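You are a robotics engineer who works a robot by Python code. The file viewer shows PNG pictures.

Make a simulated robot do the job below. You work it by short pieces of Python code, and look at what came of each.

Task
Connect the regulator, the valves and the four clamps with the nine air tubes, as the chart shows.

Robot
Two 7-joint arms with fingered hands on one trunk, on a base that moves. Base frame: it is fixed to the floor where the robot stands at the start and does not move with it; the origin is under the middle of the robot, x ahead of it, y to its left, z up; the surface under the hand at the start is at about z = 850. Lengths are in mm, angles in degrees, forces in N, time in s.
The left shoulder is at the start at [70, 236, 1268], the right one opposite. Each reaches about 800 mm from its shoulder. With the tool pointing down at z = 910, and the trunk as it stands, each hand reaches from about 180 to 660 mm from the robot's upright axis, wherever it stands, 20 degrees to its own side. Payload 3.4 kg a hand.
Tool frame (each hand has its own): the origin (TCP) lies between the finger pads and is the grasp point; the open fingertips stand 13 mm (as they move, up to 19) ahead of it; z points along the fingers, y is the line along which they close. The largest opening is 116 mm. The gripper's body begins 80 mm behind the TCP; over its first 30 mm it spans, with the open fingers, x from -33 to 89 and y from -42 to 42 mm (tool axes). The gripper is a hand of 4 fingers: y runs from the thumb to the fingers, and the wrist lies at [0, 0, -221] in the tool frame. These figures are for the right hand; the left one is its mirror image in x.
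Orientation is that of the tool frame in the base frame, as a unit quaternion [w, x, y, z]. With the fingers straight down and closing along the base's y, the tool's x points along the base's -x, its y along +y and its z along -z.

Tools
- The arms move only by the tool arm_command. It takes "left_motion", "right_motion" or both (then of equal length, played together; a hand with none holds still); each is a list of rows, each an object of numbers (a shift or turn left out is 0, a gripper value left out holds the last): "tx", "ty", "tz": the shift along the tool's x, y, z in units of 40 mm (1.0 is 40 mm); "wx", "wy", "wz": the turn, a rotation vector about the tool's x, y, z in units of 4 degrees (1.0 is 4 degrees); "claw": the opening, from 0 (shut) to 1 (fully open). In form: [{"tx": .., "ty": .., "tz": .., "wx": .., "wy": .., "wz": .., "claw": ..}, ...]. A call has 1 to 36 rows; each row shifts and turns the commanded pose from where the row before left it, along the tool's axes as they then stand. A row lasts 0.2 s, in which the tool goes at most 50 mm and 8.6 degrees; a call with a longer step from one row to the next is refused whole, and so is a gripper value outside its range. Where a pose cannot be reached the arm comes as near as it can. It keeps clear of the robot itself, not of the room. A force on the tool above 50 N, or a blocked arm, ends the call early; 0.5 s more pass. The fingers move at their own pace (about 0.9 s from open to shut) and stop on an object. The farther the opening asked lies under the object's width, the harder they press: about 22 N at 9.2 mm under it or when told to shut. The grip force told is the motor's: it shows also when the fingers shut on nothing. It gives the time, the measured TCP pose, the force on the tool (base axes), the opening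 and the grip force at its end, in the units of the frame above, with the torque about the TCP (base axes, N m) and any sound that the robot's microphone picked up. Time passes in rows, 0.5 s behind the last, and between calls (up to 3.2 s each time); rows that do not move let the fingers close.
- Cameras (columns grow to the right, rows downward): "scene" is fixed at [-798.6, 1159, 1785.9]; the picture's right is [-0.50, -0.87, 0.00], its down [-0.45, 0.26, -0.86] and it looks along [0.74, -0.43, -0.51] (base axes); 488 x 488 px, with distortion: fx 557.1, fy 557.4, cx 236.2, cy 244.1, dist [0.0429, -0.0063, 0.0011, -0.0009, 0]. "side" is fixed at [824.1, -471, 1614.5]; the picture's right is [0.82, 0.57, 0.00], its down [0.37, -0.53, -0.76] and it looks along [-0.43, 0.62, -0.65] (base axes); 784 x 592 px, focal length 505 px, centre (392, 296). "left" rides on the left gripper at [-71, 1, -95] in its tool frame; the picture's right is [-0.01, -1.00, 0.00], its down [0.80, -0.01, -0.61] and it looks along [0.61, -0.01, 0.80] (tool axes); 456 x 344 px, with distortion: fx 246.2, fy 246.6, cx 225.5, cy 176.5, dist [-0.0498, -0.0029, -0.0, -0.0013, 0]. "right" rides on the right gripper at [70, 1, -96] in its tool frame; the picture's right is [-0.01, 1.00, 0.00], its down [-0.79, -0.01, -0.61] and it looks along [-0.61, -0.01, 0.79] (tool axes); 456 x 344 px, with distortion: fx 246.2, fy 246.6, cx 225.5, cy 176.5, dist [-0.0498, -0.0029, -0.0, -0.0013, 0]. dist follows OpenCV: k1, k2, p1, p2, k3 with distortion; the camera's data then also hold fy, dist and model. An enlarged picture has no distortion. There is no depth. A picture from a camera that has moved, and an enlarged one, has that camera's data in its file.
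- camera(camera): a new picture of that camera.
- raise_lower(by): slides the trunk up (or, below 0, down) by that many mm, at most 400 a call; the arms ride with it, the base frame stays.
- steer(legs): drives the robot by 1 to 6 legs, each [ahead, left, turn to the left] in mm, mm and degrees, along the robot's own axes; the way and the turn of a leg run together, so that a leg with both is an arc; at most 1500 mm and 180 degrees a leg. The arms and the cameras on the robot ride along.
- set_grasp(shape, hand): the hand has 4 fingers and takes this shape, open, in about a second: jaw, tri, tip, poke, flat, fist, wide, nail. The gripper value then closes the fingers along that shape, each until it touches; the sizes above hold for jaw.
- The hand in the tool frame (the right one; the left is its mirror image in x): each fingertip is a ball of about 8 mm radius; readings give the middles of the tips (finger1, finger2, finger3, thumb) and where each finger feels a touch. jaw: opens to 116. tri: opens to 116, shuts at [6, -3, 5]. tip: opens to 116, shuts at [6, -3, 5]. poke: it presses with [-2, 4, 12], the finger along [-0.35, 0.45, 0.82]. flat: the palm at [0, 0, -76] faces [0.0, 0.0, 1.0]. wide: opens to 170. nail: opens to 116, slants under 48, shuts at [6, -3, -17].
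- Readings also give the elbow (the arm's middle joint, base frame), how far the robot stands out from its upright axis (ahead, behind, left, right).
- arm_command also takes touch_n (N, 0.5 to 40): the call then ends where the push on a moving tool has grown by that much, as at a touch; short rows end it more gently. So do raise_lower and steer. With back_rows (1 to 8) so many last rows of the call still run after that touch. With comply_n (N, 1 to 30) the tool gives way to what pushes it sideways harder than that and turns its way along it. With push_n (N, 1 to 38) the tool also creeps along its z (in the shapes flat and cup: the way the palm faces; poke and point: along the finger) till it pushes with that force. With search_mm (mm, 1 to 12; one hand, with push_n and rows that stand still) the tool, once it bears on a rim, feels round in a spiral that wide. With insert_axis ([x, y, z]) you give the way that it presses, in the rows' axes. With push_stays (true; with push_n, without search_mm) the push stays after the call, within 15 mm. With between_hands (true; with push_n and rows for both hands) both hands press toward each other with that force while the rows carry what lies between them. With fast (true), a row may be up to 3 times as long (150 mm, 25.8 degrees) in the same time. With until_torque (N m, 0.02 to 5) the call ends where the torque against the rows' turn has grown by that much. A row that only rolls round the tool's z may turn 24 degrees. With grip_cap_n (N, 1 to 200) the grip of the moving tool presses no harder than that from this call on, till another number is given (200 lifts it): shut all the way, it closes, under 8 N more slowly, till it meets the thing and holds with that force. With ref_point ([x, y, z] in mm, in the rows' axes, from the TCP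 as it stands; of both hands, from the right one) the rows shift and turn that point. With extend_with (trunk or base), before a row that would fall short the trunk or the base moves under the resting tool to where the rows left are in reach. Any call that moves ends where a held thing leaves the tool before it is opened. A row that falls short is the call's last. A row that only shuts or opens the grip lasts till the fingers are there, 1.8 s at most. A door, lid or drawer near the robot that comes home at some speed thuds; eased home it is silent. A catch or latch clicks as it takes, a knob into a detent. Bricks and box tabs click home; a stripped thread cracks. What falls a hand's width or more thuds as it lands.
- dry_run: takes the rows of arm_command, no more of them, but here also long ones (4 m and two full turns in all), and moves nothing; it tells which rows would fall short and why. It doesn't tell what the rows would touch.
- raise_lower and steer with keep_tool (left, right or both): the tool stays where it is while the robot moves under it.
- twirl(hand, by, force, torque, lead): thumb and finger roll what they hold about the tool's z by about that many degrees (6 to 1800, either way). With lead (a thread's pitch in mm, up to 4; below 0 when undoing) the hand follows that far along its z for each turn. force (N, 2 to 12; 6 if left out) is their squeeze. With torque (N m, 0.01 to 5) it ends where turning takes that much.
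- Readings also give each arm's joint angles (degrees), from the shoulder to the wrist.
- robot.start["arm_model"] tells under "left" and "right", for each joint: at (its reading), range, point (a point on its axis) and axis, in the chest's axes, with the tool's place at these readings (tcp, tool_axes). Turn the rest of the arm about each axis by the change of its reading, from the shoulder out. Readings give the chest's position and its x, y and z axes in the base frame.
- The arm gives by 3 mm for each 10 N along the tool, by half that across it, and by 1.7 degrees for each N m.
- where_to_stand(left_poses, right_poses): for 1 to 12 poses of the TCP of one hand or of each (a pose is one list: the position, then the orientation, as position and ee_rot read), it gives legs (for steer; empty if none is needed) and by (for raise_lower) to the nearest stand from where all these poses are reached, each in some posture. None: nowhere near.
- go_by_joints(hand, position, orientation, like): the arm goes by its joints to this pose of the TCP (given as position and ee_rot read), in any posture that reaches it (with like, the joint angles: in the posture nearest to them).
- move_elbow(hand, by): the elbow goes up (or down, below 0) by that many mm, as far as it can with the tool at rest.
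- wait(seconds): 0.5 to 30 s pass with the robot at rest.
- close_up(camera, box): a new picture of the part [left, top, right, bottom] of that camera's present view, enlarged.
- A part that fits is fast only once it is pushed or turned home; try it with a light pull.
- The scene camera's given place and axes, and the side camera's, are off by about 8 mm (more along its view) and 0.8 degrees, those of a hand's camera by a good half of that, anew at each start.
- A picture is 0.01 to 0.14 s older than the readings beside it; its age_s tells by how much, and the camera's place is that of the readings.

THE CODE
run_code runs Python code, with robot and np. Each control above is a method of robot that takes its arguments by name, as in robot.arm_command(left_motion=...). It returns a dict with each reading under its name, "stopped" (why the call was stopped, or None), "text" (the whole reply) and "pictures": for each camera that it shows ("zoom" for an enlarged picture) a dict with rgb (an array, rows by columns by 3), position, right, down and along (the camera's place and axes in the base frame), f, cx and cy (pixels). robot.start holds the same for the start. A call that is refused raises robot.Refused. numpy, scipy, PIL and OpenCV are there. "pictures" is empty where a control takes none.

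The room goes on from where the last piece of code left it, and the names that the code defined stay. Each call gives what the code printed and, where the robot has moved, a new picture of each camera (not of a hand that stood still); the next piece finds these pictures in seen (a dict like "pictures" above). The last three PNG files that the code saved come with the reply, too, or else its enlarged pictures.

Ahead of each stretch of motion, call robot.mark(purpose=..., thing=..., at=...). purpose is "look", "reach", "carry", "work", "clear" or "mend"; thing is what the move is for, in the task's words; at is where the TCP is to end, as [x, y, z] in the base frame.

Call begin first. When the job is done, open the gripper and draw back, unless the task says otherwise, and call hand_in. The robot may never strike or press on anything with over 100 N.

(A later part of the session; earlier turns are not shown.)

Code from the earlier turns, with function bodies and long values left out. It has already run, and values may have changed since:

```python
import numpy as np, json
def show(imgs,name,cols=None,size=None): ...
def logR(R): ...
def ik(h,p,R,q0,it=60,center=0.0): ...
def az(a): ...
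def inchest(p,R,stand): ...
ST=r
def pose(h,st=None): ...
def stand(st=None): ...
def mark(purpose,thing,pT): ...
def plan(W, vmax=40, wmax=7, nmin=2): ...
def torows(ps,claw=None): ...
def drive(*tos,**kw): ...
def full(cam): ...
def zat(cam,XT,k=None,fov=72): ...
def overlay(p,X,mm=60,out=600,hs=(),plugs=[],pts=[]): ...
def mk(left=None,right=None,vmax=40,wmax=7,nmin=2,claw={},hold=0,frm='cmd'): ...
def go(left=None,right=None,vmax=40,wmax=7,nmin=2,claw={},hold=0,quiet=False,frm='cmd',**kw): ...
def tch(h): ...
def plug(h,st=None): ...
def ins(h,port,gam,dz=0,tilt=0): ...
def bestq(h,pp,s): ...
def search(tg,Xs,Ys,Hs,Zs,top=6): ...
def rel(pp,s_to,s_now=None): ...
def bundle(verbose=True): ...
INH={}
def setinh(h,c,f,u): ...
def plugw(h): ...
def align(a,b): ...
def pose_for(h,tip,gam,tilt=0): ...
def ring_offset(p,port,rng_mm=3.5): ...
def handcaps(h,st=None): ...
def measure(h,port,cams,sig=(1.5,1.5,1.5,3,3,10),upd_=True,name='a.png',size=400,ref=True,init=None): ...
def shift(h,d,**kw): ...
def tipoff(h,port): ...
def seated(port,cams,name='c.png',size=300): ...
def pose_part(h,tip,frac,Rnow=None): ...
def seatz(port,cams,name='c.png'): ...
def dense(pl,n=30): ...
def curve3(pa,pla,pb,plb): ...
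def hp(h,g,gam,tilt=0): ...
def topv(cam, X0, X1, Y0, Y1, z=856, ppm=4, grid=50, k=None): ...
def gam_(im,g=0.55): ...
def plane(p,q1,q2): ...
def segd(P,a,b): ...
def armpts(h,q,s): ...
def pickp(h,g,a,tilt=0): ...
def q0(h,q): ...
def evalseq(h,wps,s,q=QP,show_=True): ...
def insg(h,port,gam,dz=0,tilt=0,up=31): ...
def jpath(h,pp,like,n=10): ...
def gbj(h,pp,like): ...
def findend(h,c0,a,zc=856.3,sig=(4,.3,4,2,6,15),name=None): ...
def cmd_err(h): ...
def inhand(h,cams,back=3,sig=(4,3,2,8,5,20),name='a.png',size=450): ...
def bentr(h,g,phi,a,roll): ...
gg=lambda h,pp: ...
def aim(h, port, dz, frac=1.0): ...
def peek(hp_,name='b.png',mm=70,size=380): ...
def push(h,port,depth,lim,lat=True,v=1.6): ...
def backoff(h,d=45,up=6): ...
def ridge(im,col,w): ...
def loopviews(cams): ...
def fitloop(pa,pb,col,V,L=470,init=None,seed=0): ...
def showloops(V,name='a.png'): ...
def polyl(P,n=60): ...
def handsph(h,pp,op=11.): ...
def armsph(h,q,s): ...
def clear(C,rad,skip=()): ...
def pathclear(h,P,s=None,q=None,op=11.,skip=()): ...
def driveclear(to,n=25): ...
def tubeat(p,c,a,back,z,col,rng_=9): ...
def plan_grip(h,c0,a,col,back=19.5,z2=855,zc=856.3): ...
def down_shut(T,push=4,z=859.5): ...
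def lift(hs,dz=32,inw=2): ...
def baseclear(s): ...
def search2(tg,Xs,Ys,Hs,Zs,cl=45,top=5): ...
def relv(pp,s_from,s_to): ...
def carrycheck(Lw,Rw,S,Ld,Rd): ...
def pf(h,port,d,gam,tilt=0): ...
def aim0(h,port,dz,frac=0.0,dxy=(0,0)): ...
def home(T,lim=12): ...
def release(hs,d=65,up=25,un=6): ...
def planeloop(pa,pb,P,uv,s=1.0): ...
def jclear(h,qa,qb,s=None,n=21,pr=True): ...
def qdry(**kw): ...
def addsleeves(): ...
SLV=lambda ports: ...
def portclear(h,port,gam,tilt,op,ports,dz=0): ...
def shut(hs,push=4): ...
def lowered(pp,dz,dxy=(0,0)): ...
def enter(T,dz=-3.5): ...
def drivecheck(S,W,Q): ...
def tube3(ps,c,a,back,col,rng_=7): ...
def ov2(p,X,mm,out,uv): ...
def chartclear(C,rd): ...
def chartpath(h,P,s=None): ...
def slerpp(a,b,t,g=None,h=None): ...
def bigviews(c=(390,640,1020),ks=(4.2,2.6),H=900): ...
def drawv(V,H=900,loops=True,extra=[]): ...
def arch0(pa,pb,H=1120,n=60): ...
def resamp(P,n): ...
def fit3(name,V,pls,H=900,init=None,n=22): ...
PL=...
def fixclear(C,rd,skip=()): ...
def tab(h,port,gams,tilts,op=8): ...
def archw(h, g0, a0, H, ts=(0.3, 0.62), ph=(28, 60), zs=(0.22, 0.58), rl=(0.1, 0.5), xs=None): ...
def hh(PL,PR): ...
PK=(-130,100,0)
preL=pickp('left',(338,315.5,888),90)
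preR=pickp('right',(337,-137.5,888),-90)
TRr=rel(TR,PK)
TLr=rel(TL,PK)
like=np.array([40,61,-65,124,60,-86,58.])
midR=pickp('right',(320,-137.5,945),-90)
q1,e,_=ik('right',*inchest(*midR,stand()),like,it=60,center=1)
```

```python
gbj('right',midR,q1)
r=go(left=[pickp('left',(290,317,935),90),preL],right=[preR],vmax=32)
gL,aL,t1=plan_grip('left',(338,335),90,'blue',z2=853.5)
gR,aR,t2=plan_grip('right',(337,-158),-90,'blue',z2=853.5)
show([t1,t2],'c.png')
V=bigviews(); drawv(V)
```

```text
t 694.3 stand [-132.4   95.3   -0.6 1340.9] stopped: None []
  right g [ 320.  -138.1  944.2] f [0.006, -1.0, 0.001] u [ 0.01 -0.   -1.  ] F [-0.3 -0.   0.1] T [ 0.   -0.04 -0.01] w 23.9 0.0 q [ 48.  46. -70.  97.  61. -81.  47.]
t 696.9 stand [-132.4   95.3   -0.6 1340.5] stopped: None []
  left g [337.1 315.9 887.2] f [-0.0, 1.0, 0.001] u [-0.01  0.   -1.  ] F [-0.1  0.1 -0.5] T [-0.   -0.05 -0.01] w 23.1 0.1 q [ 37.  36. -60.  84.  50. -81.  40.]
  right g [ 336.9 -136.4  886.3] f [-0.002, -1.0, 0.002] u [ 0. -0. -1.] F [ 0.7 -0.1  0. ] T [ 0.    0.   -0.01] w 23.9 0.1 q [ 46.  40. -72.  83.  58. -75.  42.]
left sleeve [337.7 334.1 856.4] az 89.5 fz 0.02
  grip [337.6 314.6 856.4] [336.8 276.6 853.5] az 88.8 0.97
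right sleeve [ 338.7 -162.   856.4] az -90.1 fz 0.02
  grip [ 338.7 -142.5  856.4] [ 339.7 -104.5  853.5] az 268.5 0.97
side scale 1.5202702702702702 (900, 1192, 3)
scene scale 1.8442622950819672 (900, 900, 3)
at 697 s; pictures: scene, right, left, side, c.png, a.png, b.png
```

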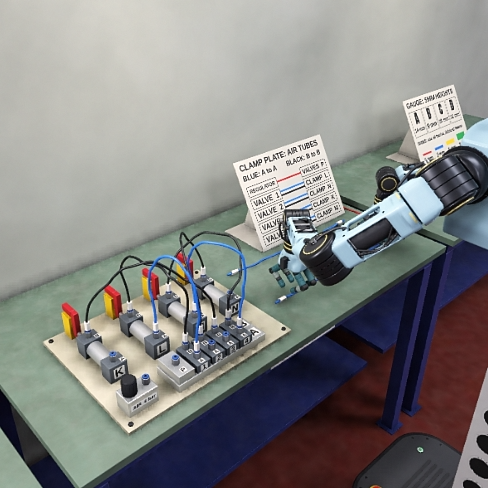

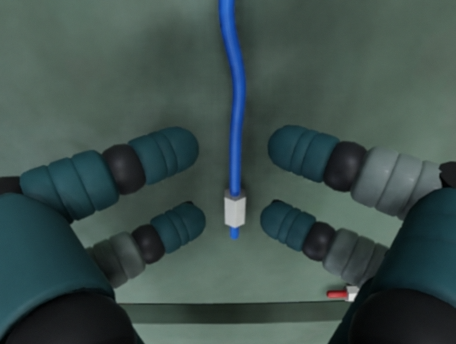

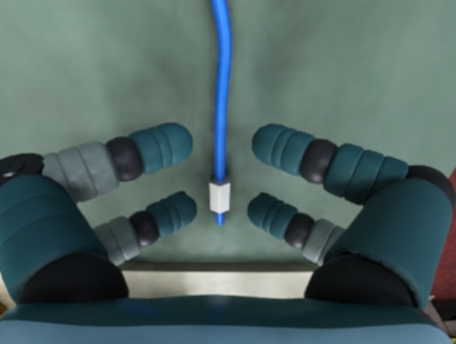

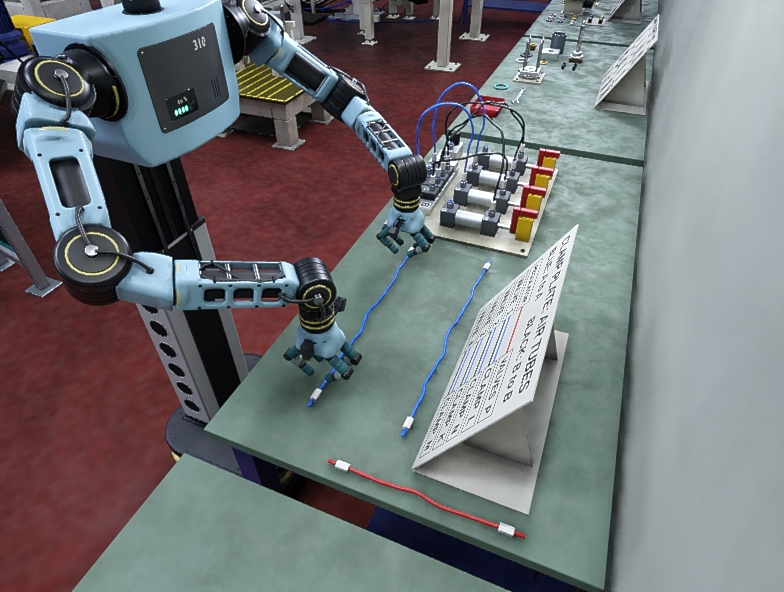

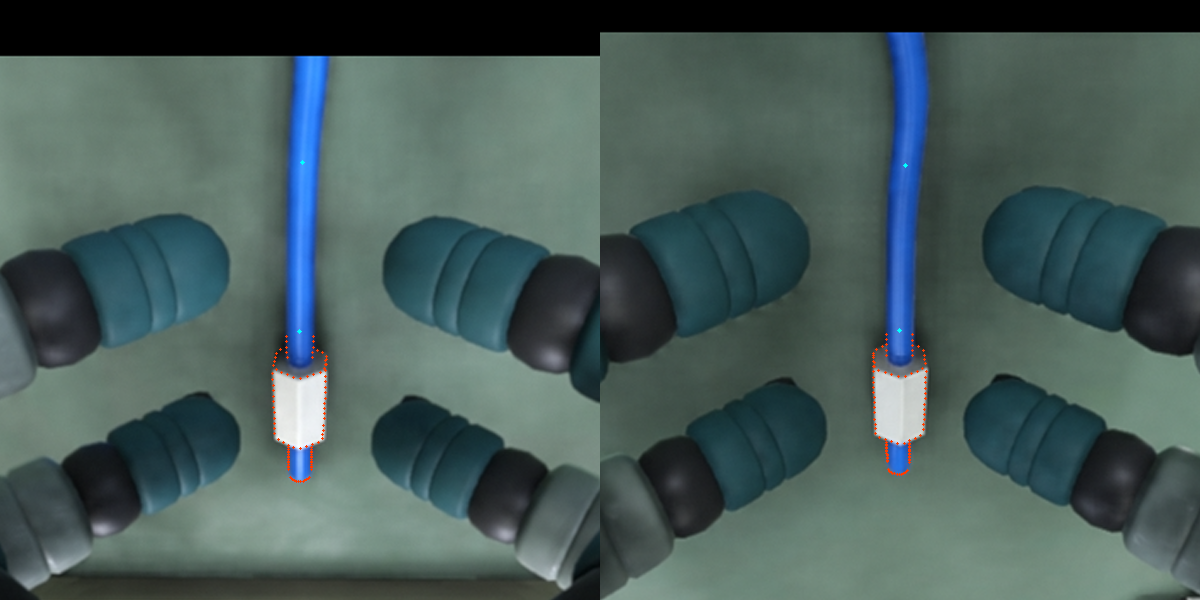

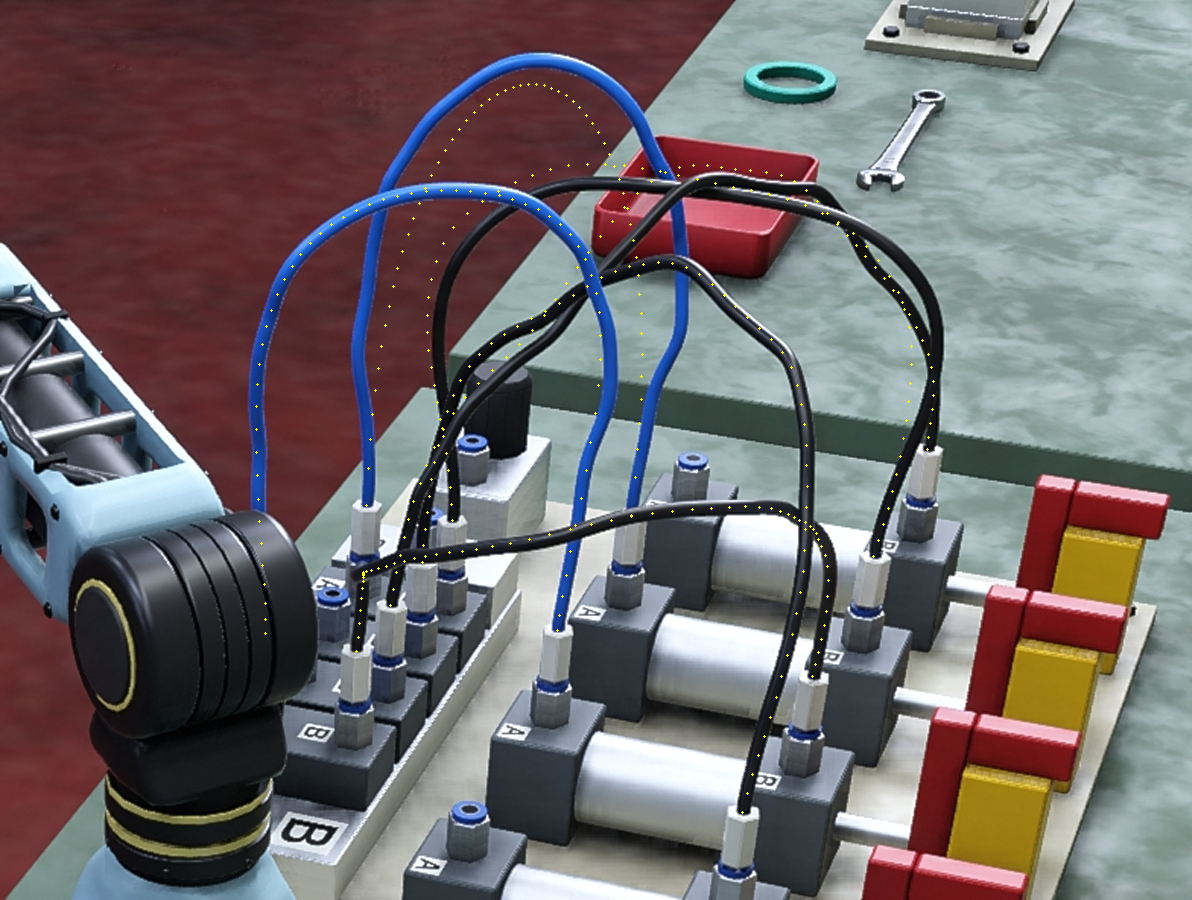

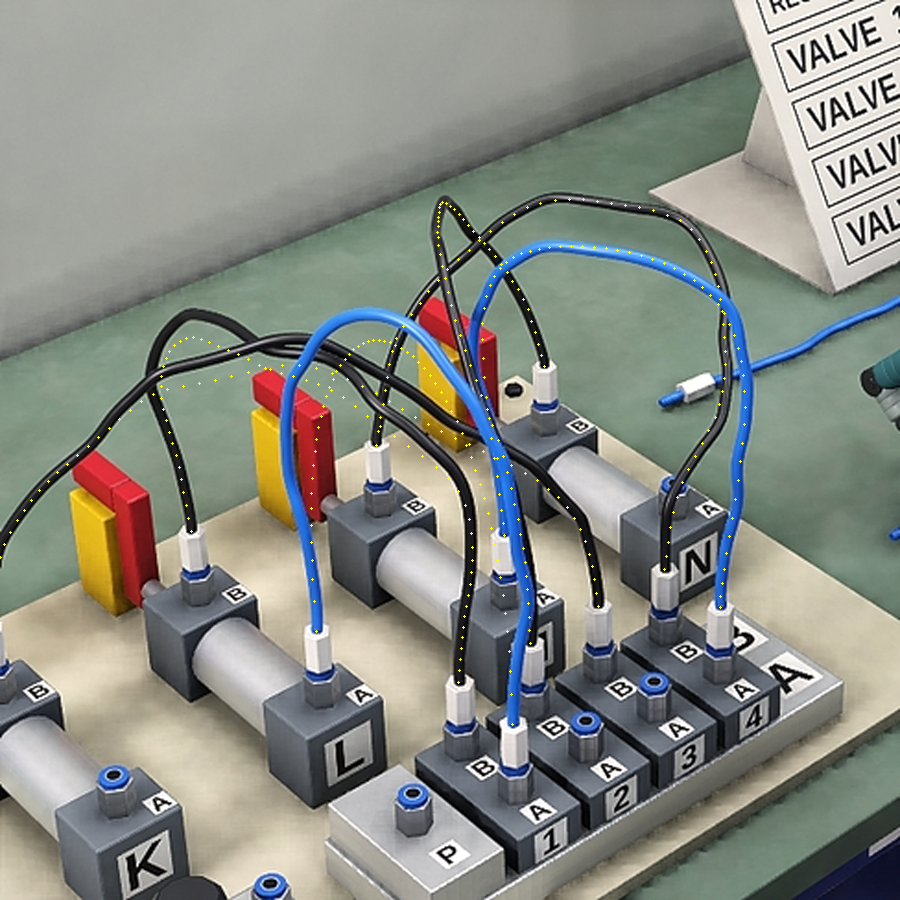

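```python
PL['A1LA']=([(367,503),(368,440),(358,360),(366,280),(382,195),(415,135),(470,85),(540,60),(600,80),(645,135),(672,190),(682,250),(680,330),(655,390),(640,460),(632,505)],
[(513,724),(517,670),(526,620),(518,540),(502,470),(480,405),(445,360),(405,325),(365,313),(325,328),(295,370),(286,440),(298,520),(312,580),(317,630)])
PL['B1LB']=([(453,518),(448,450),(440,380),(440,310),(458,255),(500,213),(550,190),(600,183),(660,186),(720,193),(790,205),(850,222),(900,255),(932,310),(935,380),(912,450),(877,555)],
[(459,680),(466,610),(470,540),(462,480),(430,440),(385,405),(345,365),(300,352),(250,338),(215,318),(190,313),(160,340),(152,385),(172,450),(191,532)])
PL['B3KB']=([(393,603),(403,540),(422,480),(452,415),(495,372),(545,335),(580,295),(625,245),(670,198),(715,178),(760,184),(820,190),(848,225),(875,270),(912,315),(931,370),(932,445)],
[(598,605),(592,555),(572,505),(535,460),(480,430),(420,398),(360,362),(300,340),(240,350),(165,370),(125,402),(80,455),(30,500),(0,545),(-8,620)])
for k in ('A1LA','B1LB','B3KB'): fit3(k,V,PL[k])
mark('reach','blue tube for valve 3 A and clamp K A',pickp('left',[gL[0],gL[1],857],aL)[0])
down_shut({'left':(gL+az(aL)*0.3,aL),'right':(gR-az(aR)*0.5,aR)})
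mark('carry','blue tube to valve 3 A and clamp K A',pose('left')[0]+[0,0,32])
lift(['left','right'])
full('side');full('scene')
t=inhand('left',('left','scene'),back=20,name=None,size=400,sig=(2,3,2,10,6,25))
t+=inhand('right',('right','side'),back=20,name=None,size=400,sig=(2,3,2,10,6,25))
show(t,'a.png')
tab('left','KA',(100,115,128,140,155,170),(0,8))
tab('right','A3',(160,170,175,180,185),(-5,0,5))
```

```text
A1LA len 471 cost 59 [[271, 695, 969], [266, 691, 1012], [266, 695, 1057], [275, 697, 1100], [301, 701, 1137], [341, 712, 1150], [376, 724, 1125], [395, 728, 1084], [401, 728, 1040], [391, 728, 996]]
B1LB len 469 cost 53 [[309, 697, 970], [302, 697, 1013], [303, 695, 1054], [322, 702, 1089], [362, 710, 1105], [405, 718, 1105], [450, 725, 1101], [492, 730, 1083], [512, 733, 1043], [509, 729, 997]]
B3KB len 475 cost 54 [[315, 609, 970], [324, 618, 1014], [344, 640, 1047], [370, 669, 1073], [392, 700, 1101], [419, 733, 1106], [444, 768, 1094], [458, 799, 1065], [479, 819, 1032], [497, 835, 994]]
t 700.8 stand [-132.4   95.3   -0.6 1341.3] stopped: None ['left_touch: [-, [21.2, 3.2, -12.6], [21.6, -2.3, -14.0], -]', 'right_touch: [-, [-22.9, 2.7, -16.3], [-19.7, -2.9, -11.3], -]']
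  left g [337.5 314.1 857.1] f [0.023, 1.0, 0.0] u [ 0.  0. -1.] F [-0.   0.1  2.6] T [ 0.01 -0.    0.01] w 0.0 22.0 q [ 36.  33. -61.  78.  49. -76.  37.]
  right g [ 337.9 -142.2  858.1] f [-0.026, -1.0, -0.0] u [-0.  0. -1.] F [-0.1 -0.1  3.6] T [-0.03 -0.    0.01] w 0.0 19.6 q [ 44.  36. -72.  76.  57. -71.  40.]
t 702.6 stand [-132.4   95.3   -0.6 1341.9] stopped: None ['left_touch: [-, [22.2, 2.2, -15.0], [22.9, -2.9, -14.6], -]', 'right_touch: [-, [-23.0, 4.6, -15.4], [-22.6, -2.5, -15.7], -]']
  left g [337.  311.9 888.9] f [0.023, 1.0, 0.0] u [ 0.  0. -1.] F [ 0.3 -0.2  0.2] T [-0.01  0.01  0.01] w 0.0 10.2 q [ 37.  35. -59.  84.  50. -81.  39.]
  right g [ 338.3 -140.   888.3] f [-0.026, -1.0, -0.0] u [-0.  0. -1.] F [-0.7  0.1 -0.4] T [-0.01  0.03  0.01] w 0.0 9.8 q [ 45.  39. -71.  82.  58. -75.  43.]
left in hand [array([ 37.77,  -1.23, -12.61]), array([ 1.  , -0.02,  0.07])]
right in hand [array([-37.14,   2.16, -14.88]), array([-1.  ,  0.03,  0.04])]
KA 100 (0, (23, 'knob', 23), (56, 'B3KB')) (8, (25, 'knob', 23), (56, 'B3KB'))
KA 115 (0, (26, 'knob', 24), (73, 'B3KB')) (8, (28, 'knob', 24), (71, 'B3KB'))
KA 128 (0, (15, 'knob', 38), (79, 'B3KB')) (8, (23, 'knob', 38), (74, 'B3KB'))
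KA 140 (0, (4, 'knob', 38), (80, 'B3KB')) (8, (14, 'knob', 38), (75, 'B3KB'))
KA 155 (0, (-7, 'knob', 47), (79, 'A1LA')) (8, (-6, 'knob', 47), (75, 'A1LA'))
KA 170 (0, (-11, 'knob', 47), (63, 'A1LA')) (8, (-7, 'knob', 47), (60, 'A1LA'))
A3 160 (-5, (8, 'A1', 5), (6, 'A1LA')) (0, (9, 'A1', 5), (6, 'A1LA')) (5, (10, 'A1', 5), (7, 'A1LA'))
A3 170 (-5, (7, 'A4', 11), (11, 'A4MA')) (0, (8, 'A4', 11), (11, 'A4MA')) (5, (8, 'A4', 11), (10, 'A4MA'))
A3 175 (-5, (5, 'A4', 11), (8, 'A4MA')) (0, (5, 'A4', 11), (8, 'A4MA')) (5, (6, 'A4', 11), (6, 'A4MA'))
A3 180 (-5, (2, 'A4', 12), (5, 'A4MA')) (0, (3, 'A4', 11), (5, 'A4MA')) (5, (3, 'A4', 11), (2, 'A4MA'))
A3 185 (-5, (-1, 'A4', 12), (1, 'A4MA')) (0, (0, 'A4', 12), (1, 'A4MA')) (5, (1, 'A4', 12), (-1, 'A4MA'))
at 703 s; pictures: scene, right, left, side, a.png
```

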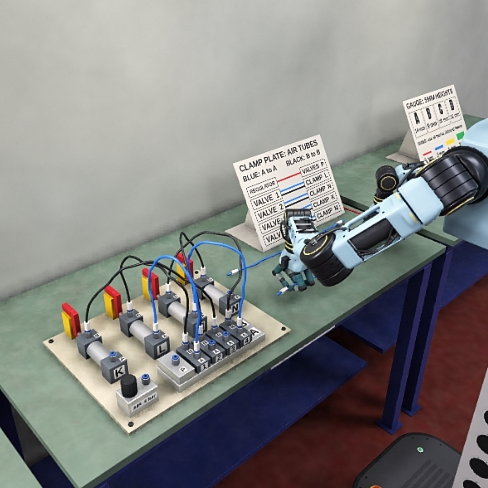

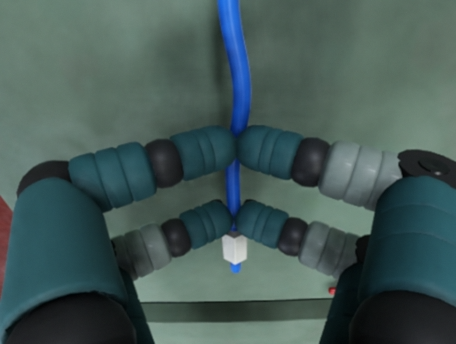

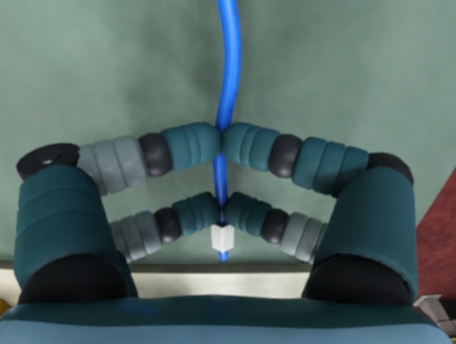

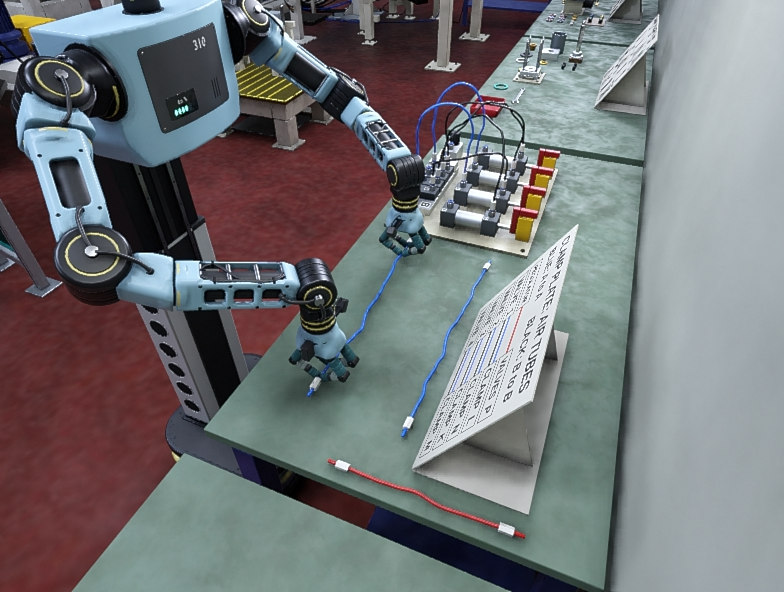

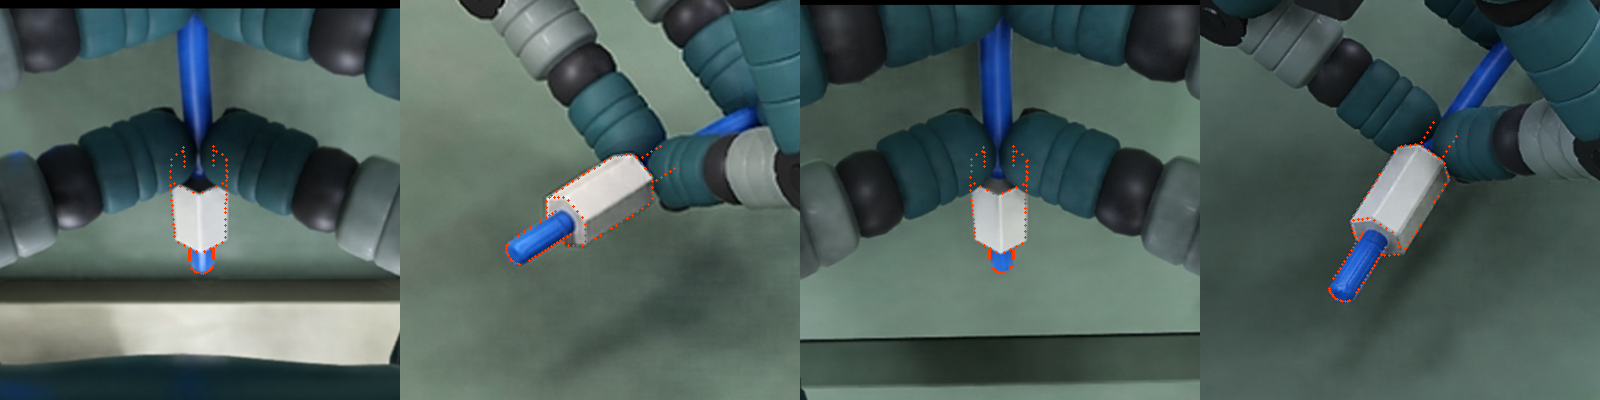

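```python
HL=hp('left',(385,852,1215),120,5); HR=hp('right',(252,610,1215),170)
out=search2([('left',insg('left','KA',120,0,5)),('right',insg('right','A3',170)),('left',HL),('right',HR)],(-220,-170,-120),(780,850,920),(-32,-20,-8),(1340,),top=6)
```

```text
17 (-220, 780, -20, 1340) base 183 [([3, 26, -2, 71, 124, -47, -15], [4, 1075, 1097]), ([2, 1, -42, 77, 74, 34, 22], [-202, 536, 1067]), ([-1, 65, -1, 111, 126, -24, 31], [34, 1201, 1225]), ([45, 25, -73, 123, 147, 77, -17], [-90, 384, 1163])]
12 (-220, 780, -32, 1340) base 190 [([-14, 27, 15, 79, 129, -48, -17], [5, 1072, 1102]), ([11, -6, -53, 64, 72, 33, 28], [-203, 550, 1079]), ([-38, 53, 40, 119, 123, -30, 31], [21, 1177, 1210]), ([55, 13, -82, 112, 152, 72, -12], [-116, 394, 1187])]
12 (-170, 780, -32, 1340) base 150 [([-25, 25, 17, 90, 131, -45, -19], [10, 1088, 1107]), ([4, 2, -56, 77, 76, 34, 22], [-201, 534, 1068]), ([-54, 50, 50, 130, 130, -24, 27], [29, 1195, 1232]), ([55, 18, -86, 124, 150, 79, -12], [-82, 375, 1189])]
11 (-170, 780, -20, 1340) base 139 [([-9, 27, 0, 84, 125, -43, -15], [8, 1095, 1095]), ([-3, 9, -48, 87, 79, 39, 19], [-190, 509, 1066]), ([-23, 67, 16, 123, 128, -18, 30], [48, 1222, 1241]), ([38, 28, -73, 133, 142, 81, -21], [-71, 380, 1144])]
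10 (-220, 780, -8, 1340) base 189 [([20, 18, -15, 57, 119, -50, -16], [4, 1063, 1103]), ([-14, -8, -17, 87, 45, 24, 35], [-216, 589, 1072]), ([33, 51, -31, 100, 114, -29, 37], [28, 1186, 1200]), ([12, 22, -44, 134, 135, 67, -36], [-125, 442, 1088])]
7 (-170, 920, -32, 1340) base 92 [([-12, 20, -1, 91, 122, -27, -16], [39, 1177, 1084]), ([-7, -16, -6, 80, 119, -19, -48], [-199, 749, 1076]), ([-31, 87, 13, 131, 140, 15, 28], [174, 1304, 1322]), ([44, 42, -66, 127, 156, 54, -14], [-187, 459, 1189])]
at 703 s; pictures: none, as the robot has not moved
```

```python
INH['left']=(np.array([38.3,-0.8,-14.]),INH['left'][1],INH['left'][2])
gl,gr=plug('left')[0],plug('right')[0]
Ld=[hp('left',(386,850,1080),120,5),pf('left','KA',(-2,3,30),120,2),pf('left','KA',(0,0,9),120,1)]
Rd=[hp('right',(252,609,1080),170),pf('right','A3',(-10,1,30),170),pf('right','A3',(0,0,9),170)]
for S in ((-200,780,-20),(-210,810,-20),(-180,760,-16)):
    for nm,kw in (('b',dict(ph=(35,72),zs=(.15,.42),ts=(.22,.6))),('a',dict(ph=(30,64),zs=(.2,.5),ts=(.22,.6)))):
        Lw=archw('left',gl,89,rel(HL,S),**kw); Rw=archw('right',gr,268.5,rel(HR,S),**kw)
        print(S,nm,gg('left',Lw[-1]).round(),gg('right',Rw[-1]).round(),qdry(left=Lw+[rel(p,S) for p in Ld],right=Rw+[rel(p,S) for p in Rd]))
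S=(-200,780,-20); kw=dict(ph=(35,72),zs=(.15,.42),ts=(.22,.6))
Lw=archw('left',gl,89,rel(HL,S),**kw); Rw=archw('right',gr,268.5,rel(HR,S),**kw)
d=carrycheck(Lw,Rw,S,Ld,Rd)
```

```text
(-200, 780, -20) b [ 396.  357. 1215.] [ 350.   85. 1215.] ok
(-200, 780, -20) a [ 396.  357. 1215.] [ 350.   85. 1215.] ok
(-210, 810, -20) b [ 415.  332. 1215.] [ 370.   60. 1215.] ok
(-210, 810, -20) a [ 415.  332. 1215.] [ 370.   60. 1215.] ok
(-180, 760, -16) b [ 388.  334. 1215.] [ 324.   65. 1215.] ok
(-180, 760, -16) a [ 388.  334. 1215.] [ 324.   65. 1215.] ok
27 rows; every row is in reach
left fingertips at the last pose, as now bent (base frame): [[317.0, 440.0, 1022.0], [314.0, 442.0, 984.0], [307.0, 428.0, 983.0], [310.0, 427.0, 1021.0]]
right fingertips at the last pose, as now bent (base frame): [[343.0, 162.0, 1017.0], [341.0, 163.0, 979.0], [336.0, 178.0, 980.0], [338.0, 175.0, 1018.0]]
spans [453, 445, 431, 414, 396, 379, 360, 339, 318, 297, 279]
left hand (-9, 'A4MA', [276.0, 551.0, 1103.0], 43, 14) arm (-5, 'A4MA', [276.0, 551.0, 1103.0], 13, 14) q [ -5.  51.  10. 116. 104. -34.  44.]
  drive (23, 'A1LA', [357.0, 718.0, 1143.0], 50, np.float64(0.72)) base 165
left hand (72, 'B3KB', [460.0, 802.0, 1061.0], 9, 9) arm (236, 'B3KB', [471.0, 813.0, 1042.0], 13, 11) q [ -2.  17.  11.  82. 106. -53.  -6.]
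right hand (352, 'B4MB', [406.0, 454.0, 1063.0], 5, 20) arm (462, 'B4MB', [392.0, 458.0, 1057.0], 13, 21) q [-18. -23. -35. 127. -39. -31.  94.]
  drive (50, 'A4MA', [290.0, 559.0, 1127.0], 50, np.float64(0.9)) base 165
right hand (14, 'A1LA', [266.0, 692.0, 1019.0], 23, 12) arm (168, 'A1LA', [265.0, 693.0, 1035.0], 13, 10) q [ -8.   7. -41.  92. -77. -30. 172.]
at 703 s; pictures: scene, side
```

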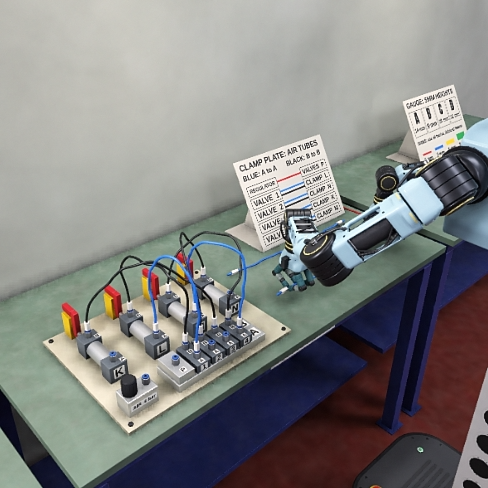

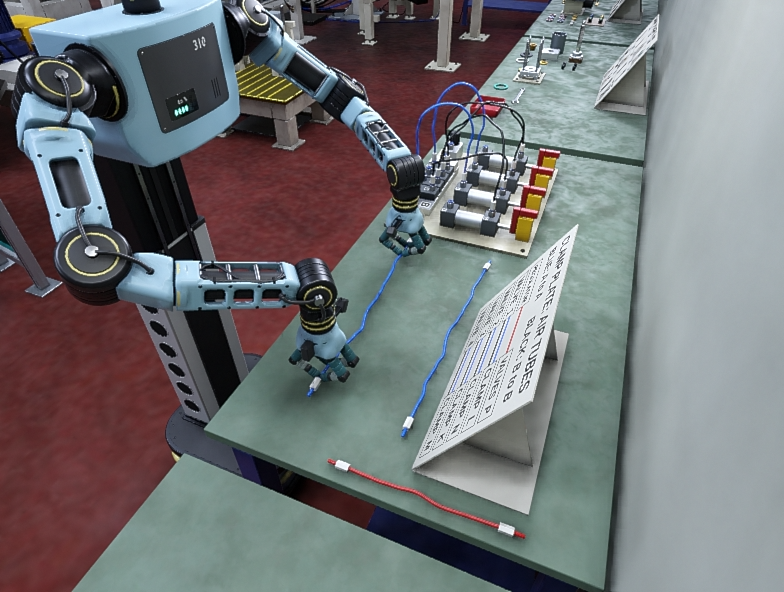

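```python
def xdry(Lw,Rw,Ld=[],Rd=[],vmax=30,wmax=6):
    rows,P=mk(left=Lw,right=Rw,vmax=vmax,wmax=wmax); n=len(next(iter(rows.values())))
    R={h+'_motion':torows(P[h]+D) for h,D in (('left',Ld),('right',Rd)) if h in P}
    if len(next(iter(R.values())))>36: return 'too long %d'%n
    d=robot.dry_run(**R); return (n,'ok' if 'short' not in d['text'] else d['text'][:150])
def simP(h,P,s=None,q=None):
    s=s or stand(); q=np.array(ST[h+'_joint angles']) if q is None else q; Q=[]
    for pp in P:
        q,e,_=ik(h,*inchest(*pp,s),q,it=15,center=.5); Q.append(q)
    return np.array(Q)
def bw(h,g,p,a0,roll,H):
    c=[bentr(h,g,p,a0,s*abs(roll)) for s in (1,-1)]
    return min(c,key=lambda q:np.linalg.norm(logR(q[1]@H[1].T)))
S=(-210,810,-20); hl,hr=rel(HL,S),rel(HR,S)
for nm,l1,l2,r1,r2,p1,p2,ro1,ro2 in (
    ('1',(352,295,955),(385,290,1075),(345,-115,950),(355,-45,1050),33,66,8,40),
    ('2',(352,295,955),(385,290,1075),(345,-115,950),(355,-45,1050),36,75,5,28),
    ('3',(352,295,955),(385,290,1075),(345,-115,950),(355,-45,1050),30,60,12,48),
    ('4',(352,295,955),(385,290,1075),(345,-115,930),(355,-40,1010),36,74,8,42)):
    Lw=[bw('left',l1,33,89,5,hl),bw('left',l2,66,89,25,hl),hl]; Rw=[bw('right',r1,p1,268.5,ro1,hr),bw('right',r2,p2,268.5,ro2,hr),hr]
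    rows,P=mk(left=Lw,right=Rw,vmax=30,wmax=6)
    print(nm,xdry(Lw,Rw,[rel(p,S) for p in Ld],[rel(p,S) for p in Rd]))
    pathclear('left',P['left'],op=0); Q=simP('right',P['right']); print(Q[::3,4:].round().astype(int).tolist(),Q[-1].round())
```

```text
1 (23, 'ok')
left hand (64, 'A4MA', [287.0, 556.0, 1123.0], 43, 14) arm (58, 'A4MA', [283.0, 555.0, 1119.0], 12, 14) q [  3.  52.   0. 114. 100. -30.  49.]
[[58, -75, 42], [67, -68, 38], [83, -57, 28], [89, -41, 30], [86, -22, 38], [49, -16, 69], [17, -31, 79], [-18, -34, 87]] [ -9. -15. -31. 127. -33. -36.  99.]
2 (25, 'ok')
left hand (65, 'A4MA', [287.0, 556.0, 1123.0], 43, 15) arm (59, 'A4MA', [283.0, 555.0, 1119.0], 12, 14) q [  3.  51.   1. 114.  98. -31.  49.]
[[58, -75, 42], [68, -68, 37], [85, -61, 25], [99, -51, 18], [109, -40, 13], [115, -31, 9], [47, -15, 76], [10, -33, 81], [-27, -34, 93]] [-10. -16. -31. 127. -33. -35.  99.]
3 (23, 'ok')
left hand (65, 'A4MA', [287.0, 556.0, 1123.0], 43, 14) arm (58, 'A4MA', [283.0, 555.0, 1119.0], 12, 14) q [  3.  52.   0. 114. 100. -30.  49.]
[[58, -75, 42], [64, -67, 40], [76, -54, 34], [74, -37, 42], [52, -23, 66], [23, -23, 84], [3, -32, 88], [-24, -36, 95]] [ -7. -12. -32. 127. -35. -38. 105.]
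4 (25, 'ok')
left hand (65, 'A4MA', [287.0, 556.0, 1123.0], 43, 16) arm (59, 'A4MA', [283.0, 555.0, 1119.0], 12, 15) q [  3.  52.   1. 114.  99. -30.  49.]
[[58, -75, 42], [67, -67, 37], [83, -56, 26], [94, -44, 20], [101, -28, 16], [107, -16, 8], [125, 23, 6], [143, 50, -11], [145, 68, -22]] [ 32.  27. -61. 127. 145.  69. -25.]
at 703 s; pictures: scene, side
```

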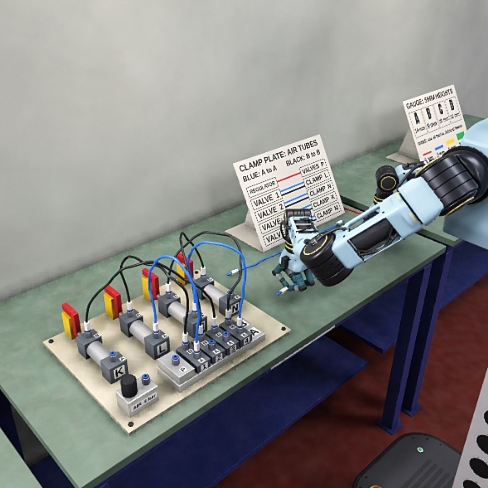

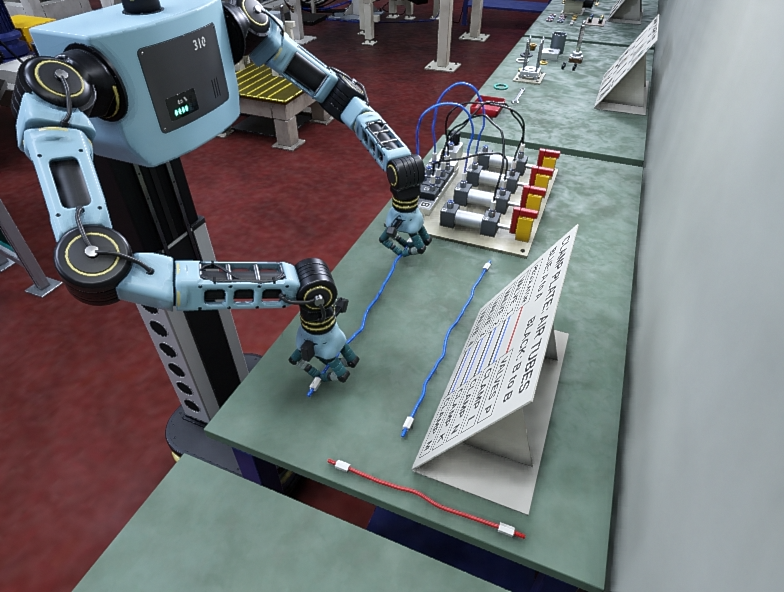

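```python
Lw=[bw('left',(352,295,950),33,89,5,hl),bw('left',(385,285,1065),66,89,25,hl),hl]; Rw=[bw('right',(345,-113,925),38,268.5,8,hr),bw('right',(355,-38,1000),79,268.5,42,hr),hr]
rows,P=mk(left=Lw,right=Rw,vmax=30,wmax=6)
x=xdry(Lw,Rw,[rel(p,S) for p in Ld],[rel(p,S) for p in Rd]); print(x)
pathclear('left',P['left'],op=0); Q=simP('right',P['right']); print(Q[::3,4:].round().astype(int).tolist(),Q[-1].round())
print('spans',[round(np.linalg.norm(gg('left',a)-gg('right',b))) for a,b in zip(P['left'],P['right'])][::2])
print('low',[round(min((handsph(h,p,0)[0][:,2]-handsph(h,p,0)[1]).min() for p in P[h])) for h in P])
if x[1]=='ok' and Q[-1][5]>0:
    mark('carry','blue tube to valve 3 A and clamp K A',Ld[-1][0])
    r=go(left=Lw,right=Rw,vmax=30,wmax=6)
    driveclear(S)
```

```text
(26, 'ok')
left hand (66, 'B4MB', [392.0, 458.0, 1057.0], 43, 8) arm (59, 'A4MA', [281.0, 553.0, 1114.0], 12, 16) q [  3.  51.   1. 114.  99. -31.  49.]
[[58, -75, 42], [67, -67, 37], [83, -56, 25], [96, -46, 16], [106, -32, 10], [113, -24, 0], [104, -2, 12], [136, 39, -7], [144, 62, -22]] [ 29.  25. -58. 127. 144.  67. -28.]
spans [453, 446, 433, 419, 406, 391, 375, 357, 337, 315, 299, 288, 279, 276]
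low [881, 882]
t 709.2 stand [-132.4   95.3   -0.6 1341.5] stopped: None ['left_touch: [-, [23.2, 3.2, -15.3], [23.2, -3.0, -16.2], -]', 'right_touch: [-, [-23.3, 2.6, -15.1], [-23.2, -2.0, -14.6], -]']
  left g [ 415.5  332.5 1216. ] f [-0.068, 0.05, -0.996] u [ 0.75 -0.65 -0.08] F [ 0.  -0.3  0.8] T [ 0.02 -0.   -0.01] w 0.0 10.3 q [  3.  59.  -4. 115. 105. -24.  47.]
  right g [ 370.1   61.1 1216. ] f [0.001, 0.001, -1.0] u [0.99 0.17 0.  ] F [-0.1 -0.2  0.2] T [-0.02  0.02  0.02] w 0.0 9.9 q [ 24.  24. -54. 129. 143.  64. -32.]
drive left (36, 'A1LA', [328.0, 708.0, 1150.0], 48, np.float64(0.58))
drive right (81, 'A4MA', [298.0, 563.0, 1133.0], 0, np.float64(0.88))
at 709 s; pictures: scene, right, left, side
```

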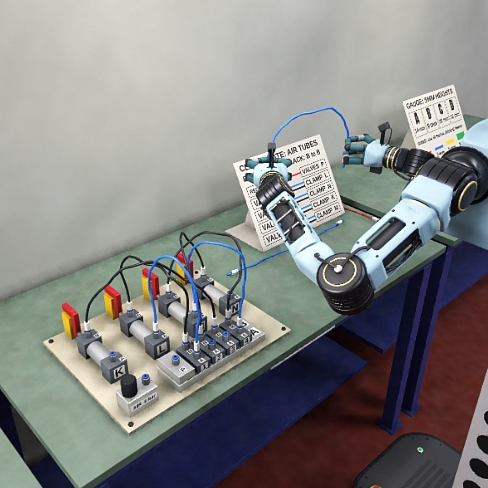

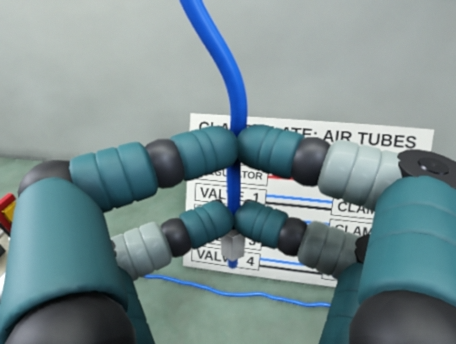

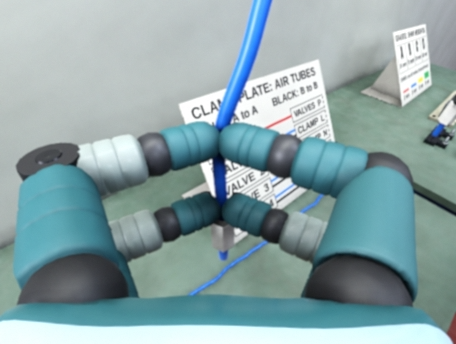

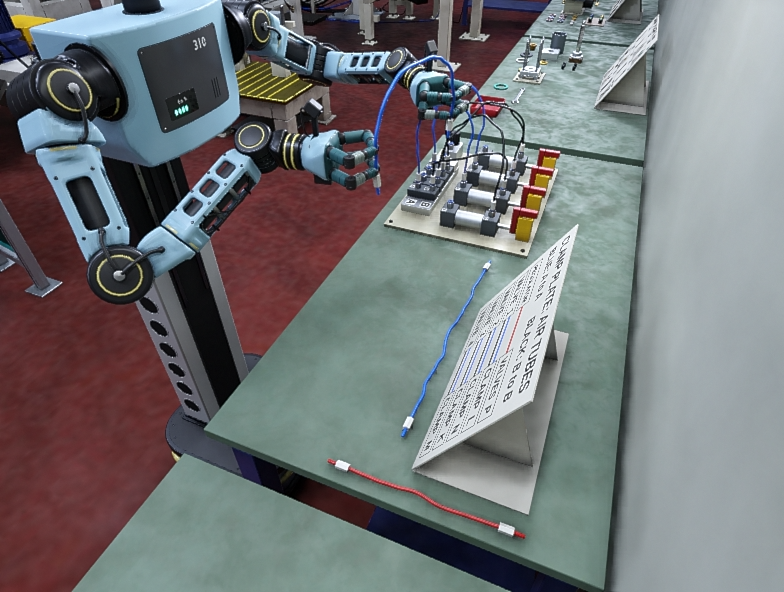

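```python
drive(S)
L0=hp('left',(362,850,1030),120,5); R0=hp('right',(246,612,1030),170)
Ld=[L0,pf('left','KA',(-6,2,26),120,2),pf('left','KA',(0,0,9),120,1)]
Rd=[R0,pf('right','A3',(-10,1,26),170),pf('right','A3',(0,0,9),170)]
x=xdry(Ld,Rd,vmax=24,wmax=5); print(x)
for h,D in (('left',Ld),('right',Rd)): pathclear(h,plan({h:[pose(h)]+D},25,5)[h],op=0); print(min(fixclear(*handsph(h,p,0)) for p in plan({h:[pose(h)]+D},25,5)[h]))
```

```text
t 713.6 stand [-209.7  811.2  -20.3 1341.1] stopped: None ['left_touch: [-, [22.7, 2.8, -15.7], [22.8, -4.2, -16.8], -]', 'right_touch: [-, [-22.8, 3.6, -15.1], [-23.1, -1.1, -15.0], -]']
  left g [ 386.3  841.4 1216. ] f [-0.047, 0.074, -0.996] u [ 0.49 -0.87 -0.09] F [-0.4 -0.4  0.9] T [0.02 0.02 0.  ] w 0.0 9.9 q [  3.  59.  -4. 115. 105. -24.  48.]
  right g [ 250.8  600.  1215.2] f [0.0, 0.001, -1.0] u [ 0.98 -0.18  0.  ] F [-0.3  0.6  0.8] T [-0.01  0.01 -0.02] w 0.0 9.9 q [ 24.  24. -54. 129. 143.  64. -32.]
(13, 'ok')
left hand (74, 'B3KB', [467.0, 809.0, 1048.0], 10, 11) arm (236, 'B3KB', [476.0, 816.0, 1037.0], 13, 12) q [  0.  18.   5.  81. 108. -47.  -6.]
(45, 'knob', 24)
right hand (14, 'A1LA', [266.0, 692.0, 1019.0], 23, 12) arm (157, 'A1LA', [266.0, 692.0, 1019.0], 13, 12) q [  9.  15. -54.  88. 101.  41.  11.]
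(27, 'A4', 12)
at 714 s; pictures: scene, right, left, side
```

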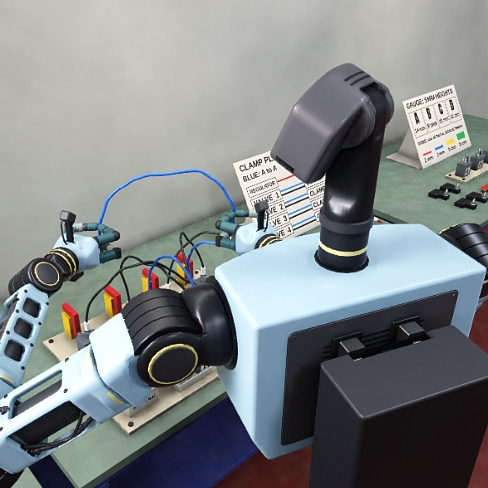

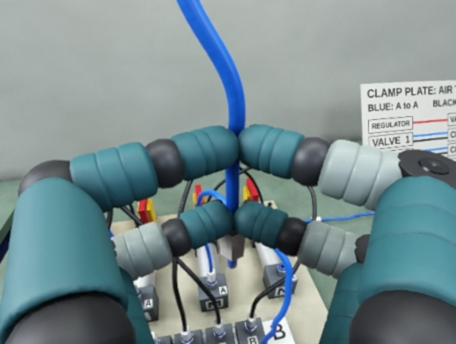

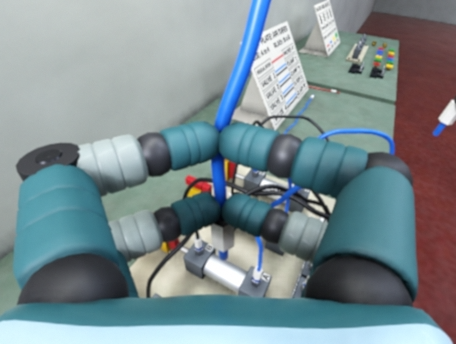

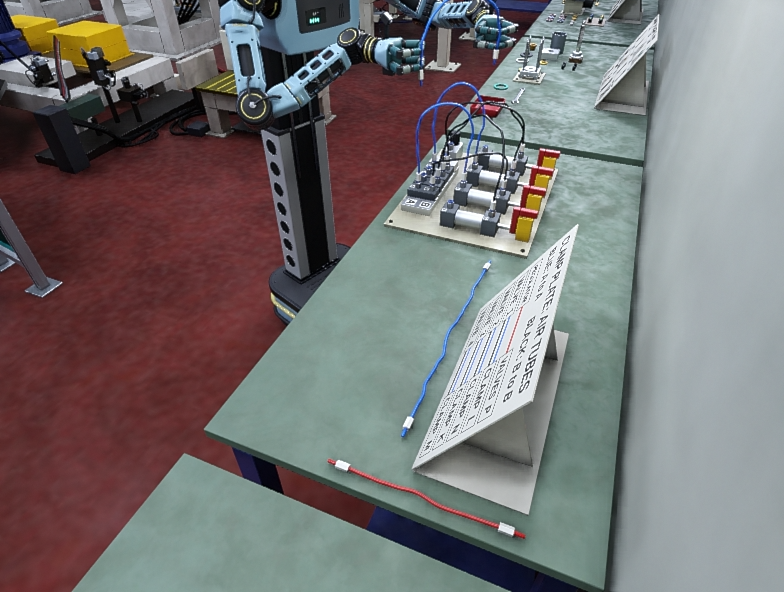

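```python
Ld=[hp('left',(358,850,1070),120,5),hp('left',(362,849,998),120,5),pf('left','KA',(0,0,9),120,1)]
Rd=[hp('right',(244,611,1070),170),hp('right',(249,610,996),170),pf('right','A3',(0,0,9),170)]
x=xdry(Ld,Rd,vmax=22,wmax=5); print(x)
for h,D in (('left',Ld),('right',Rd)): P_=plan({h:[pose(h)]+D},22,5)[h]; pathclear(h,P_,op=0); print(min(fixclear(*handsph(h,p,0)) for p in P_), min(gg(h,p)[2] for p in P_))
if x[1]=='ok':
    r=go(left=Ld,right=Rd,vmax=22,wmax=5)
    full('side'); full('scene')
    measure('left','KA',('left','side'),name='a.png')
    measure('right','A3',('right','side'),name='b.png')
    show([overlay(zat('side',np.array([330,720,1040.]),k=4),np.array([330,720,1040.]),330,800)],'c.png')
```

```text
(14, 'ok')
left hand (74, 'B3KB', [471.0, 813.0, 1042.0], 10, 14) arm (236, 'B3KB', [476.0, 816.0, 1037.0], 13, 14) q [  0.  17.   6.  81. 107. -48.  -6.]
(41, 'knob', 24) 983.4809996715055
right hand (14, 'A1LA', [266.0, 692.0, 1019.0], 23, 14) arm (157, 'A1LA', [266.0, 692.0, 1019.0], 13, 14) q [  9.  15. -53.  88. 101.  41.  11.]
(27, 'A4', 12) 979.6168187728304
t 717.2 stand [-209.7  811.1  -20.3 1341. ] stopped: None ['left_touch: [-, [23.1, 3.2, -14.1], [23.5, -3.5, -15.0], -]', 'right_touch: [-, [-21.7, 2.7, -14.5], [-22.1, -1.3, -14.5], -]']
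  left g [389.1 847.4 983. ] f [-0.033, 0.084, -0.996] u [ 0.5  -0.86 -0.09] F [1.1 0.9 0.4] T [-0.02 -0.05 -0.05] w 0.0 9.8 q [ -1.  24.  -1.  82. 116. -42.  -8.]
  right g [271.5 609.4 978.5] f [-0.044, 0.033, -0.998] u [ 0.98 -0.17 -0.05] F [-0.   0.7 -0.5] T [-0.02  0.    0.01] w 0.0 10.1 q [ 14.  19. -62.  89. 106.  47.  13.]
  left port offset [-0.37 -0.01] 1.08
  side port offset [0.12 0.08] 1.09
 tip-port [0.2 0.1 9.1] f [-0.006, 0.014, -1.0] in hand [array([ 37.67,  -0.59, -13.69]), array([ 1.  , -0.01,  0.07])]
  right port offset [ 1.08 -0.42] 1.05
  side port offset [-0.04  0.11] 1.09
 tip-port [3.8 3.  8.2] f [0.066, 0.021, -0.998] in hand [array([-36.88,  -0.2 , -13.56]), array([-0.99, -0.01,  0.11])]
at 717 s; pictures: scene, right, left, side, a.png, b.png, c.png
```

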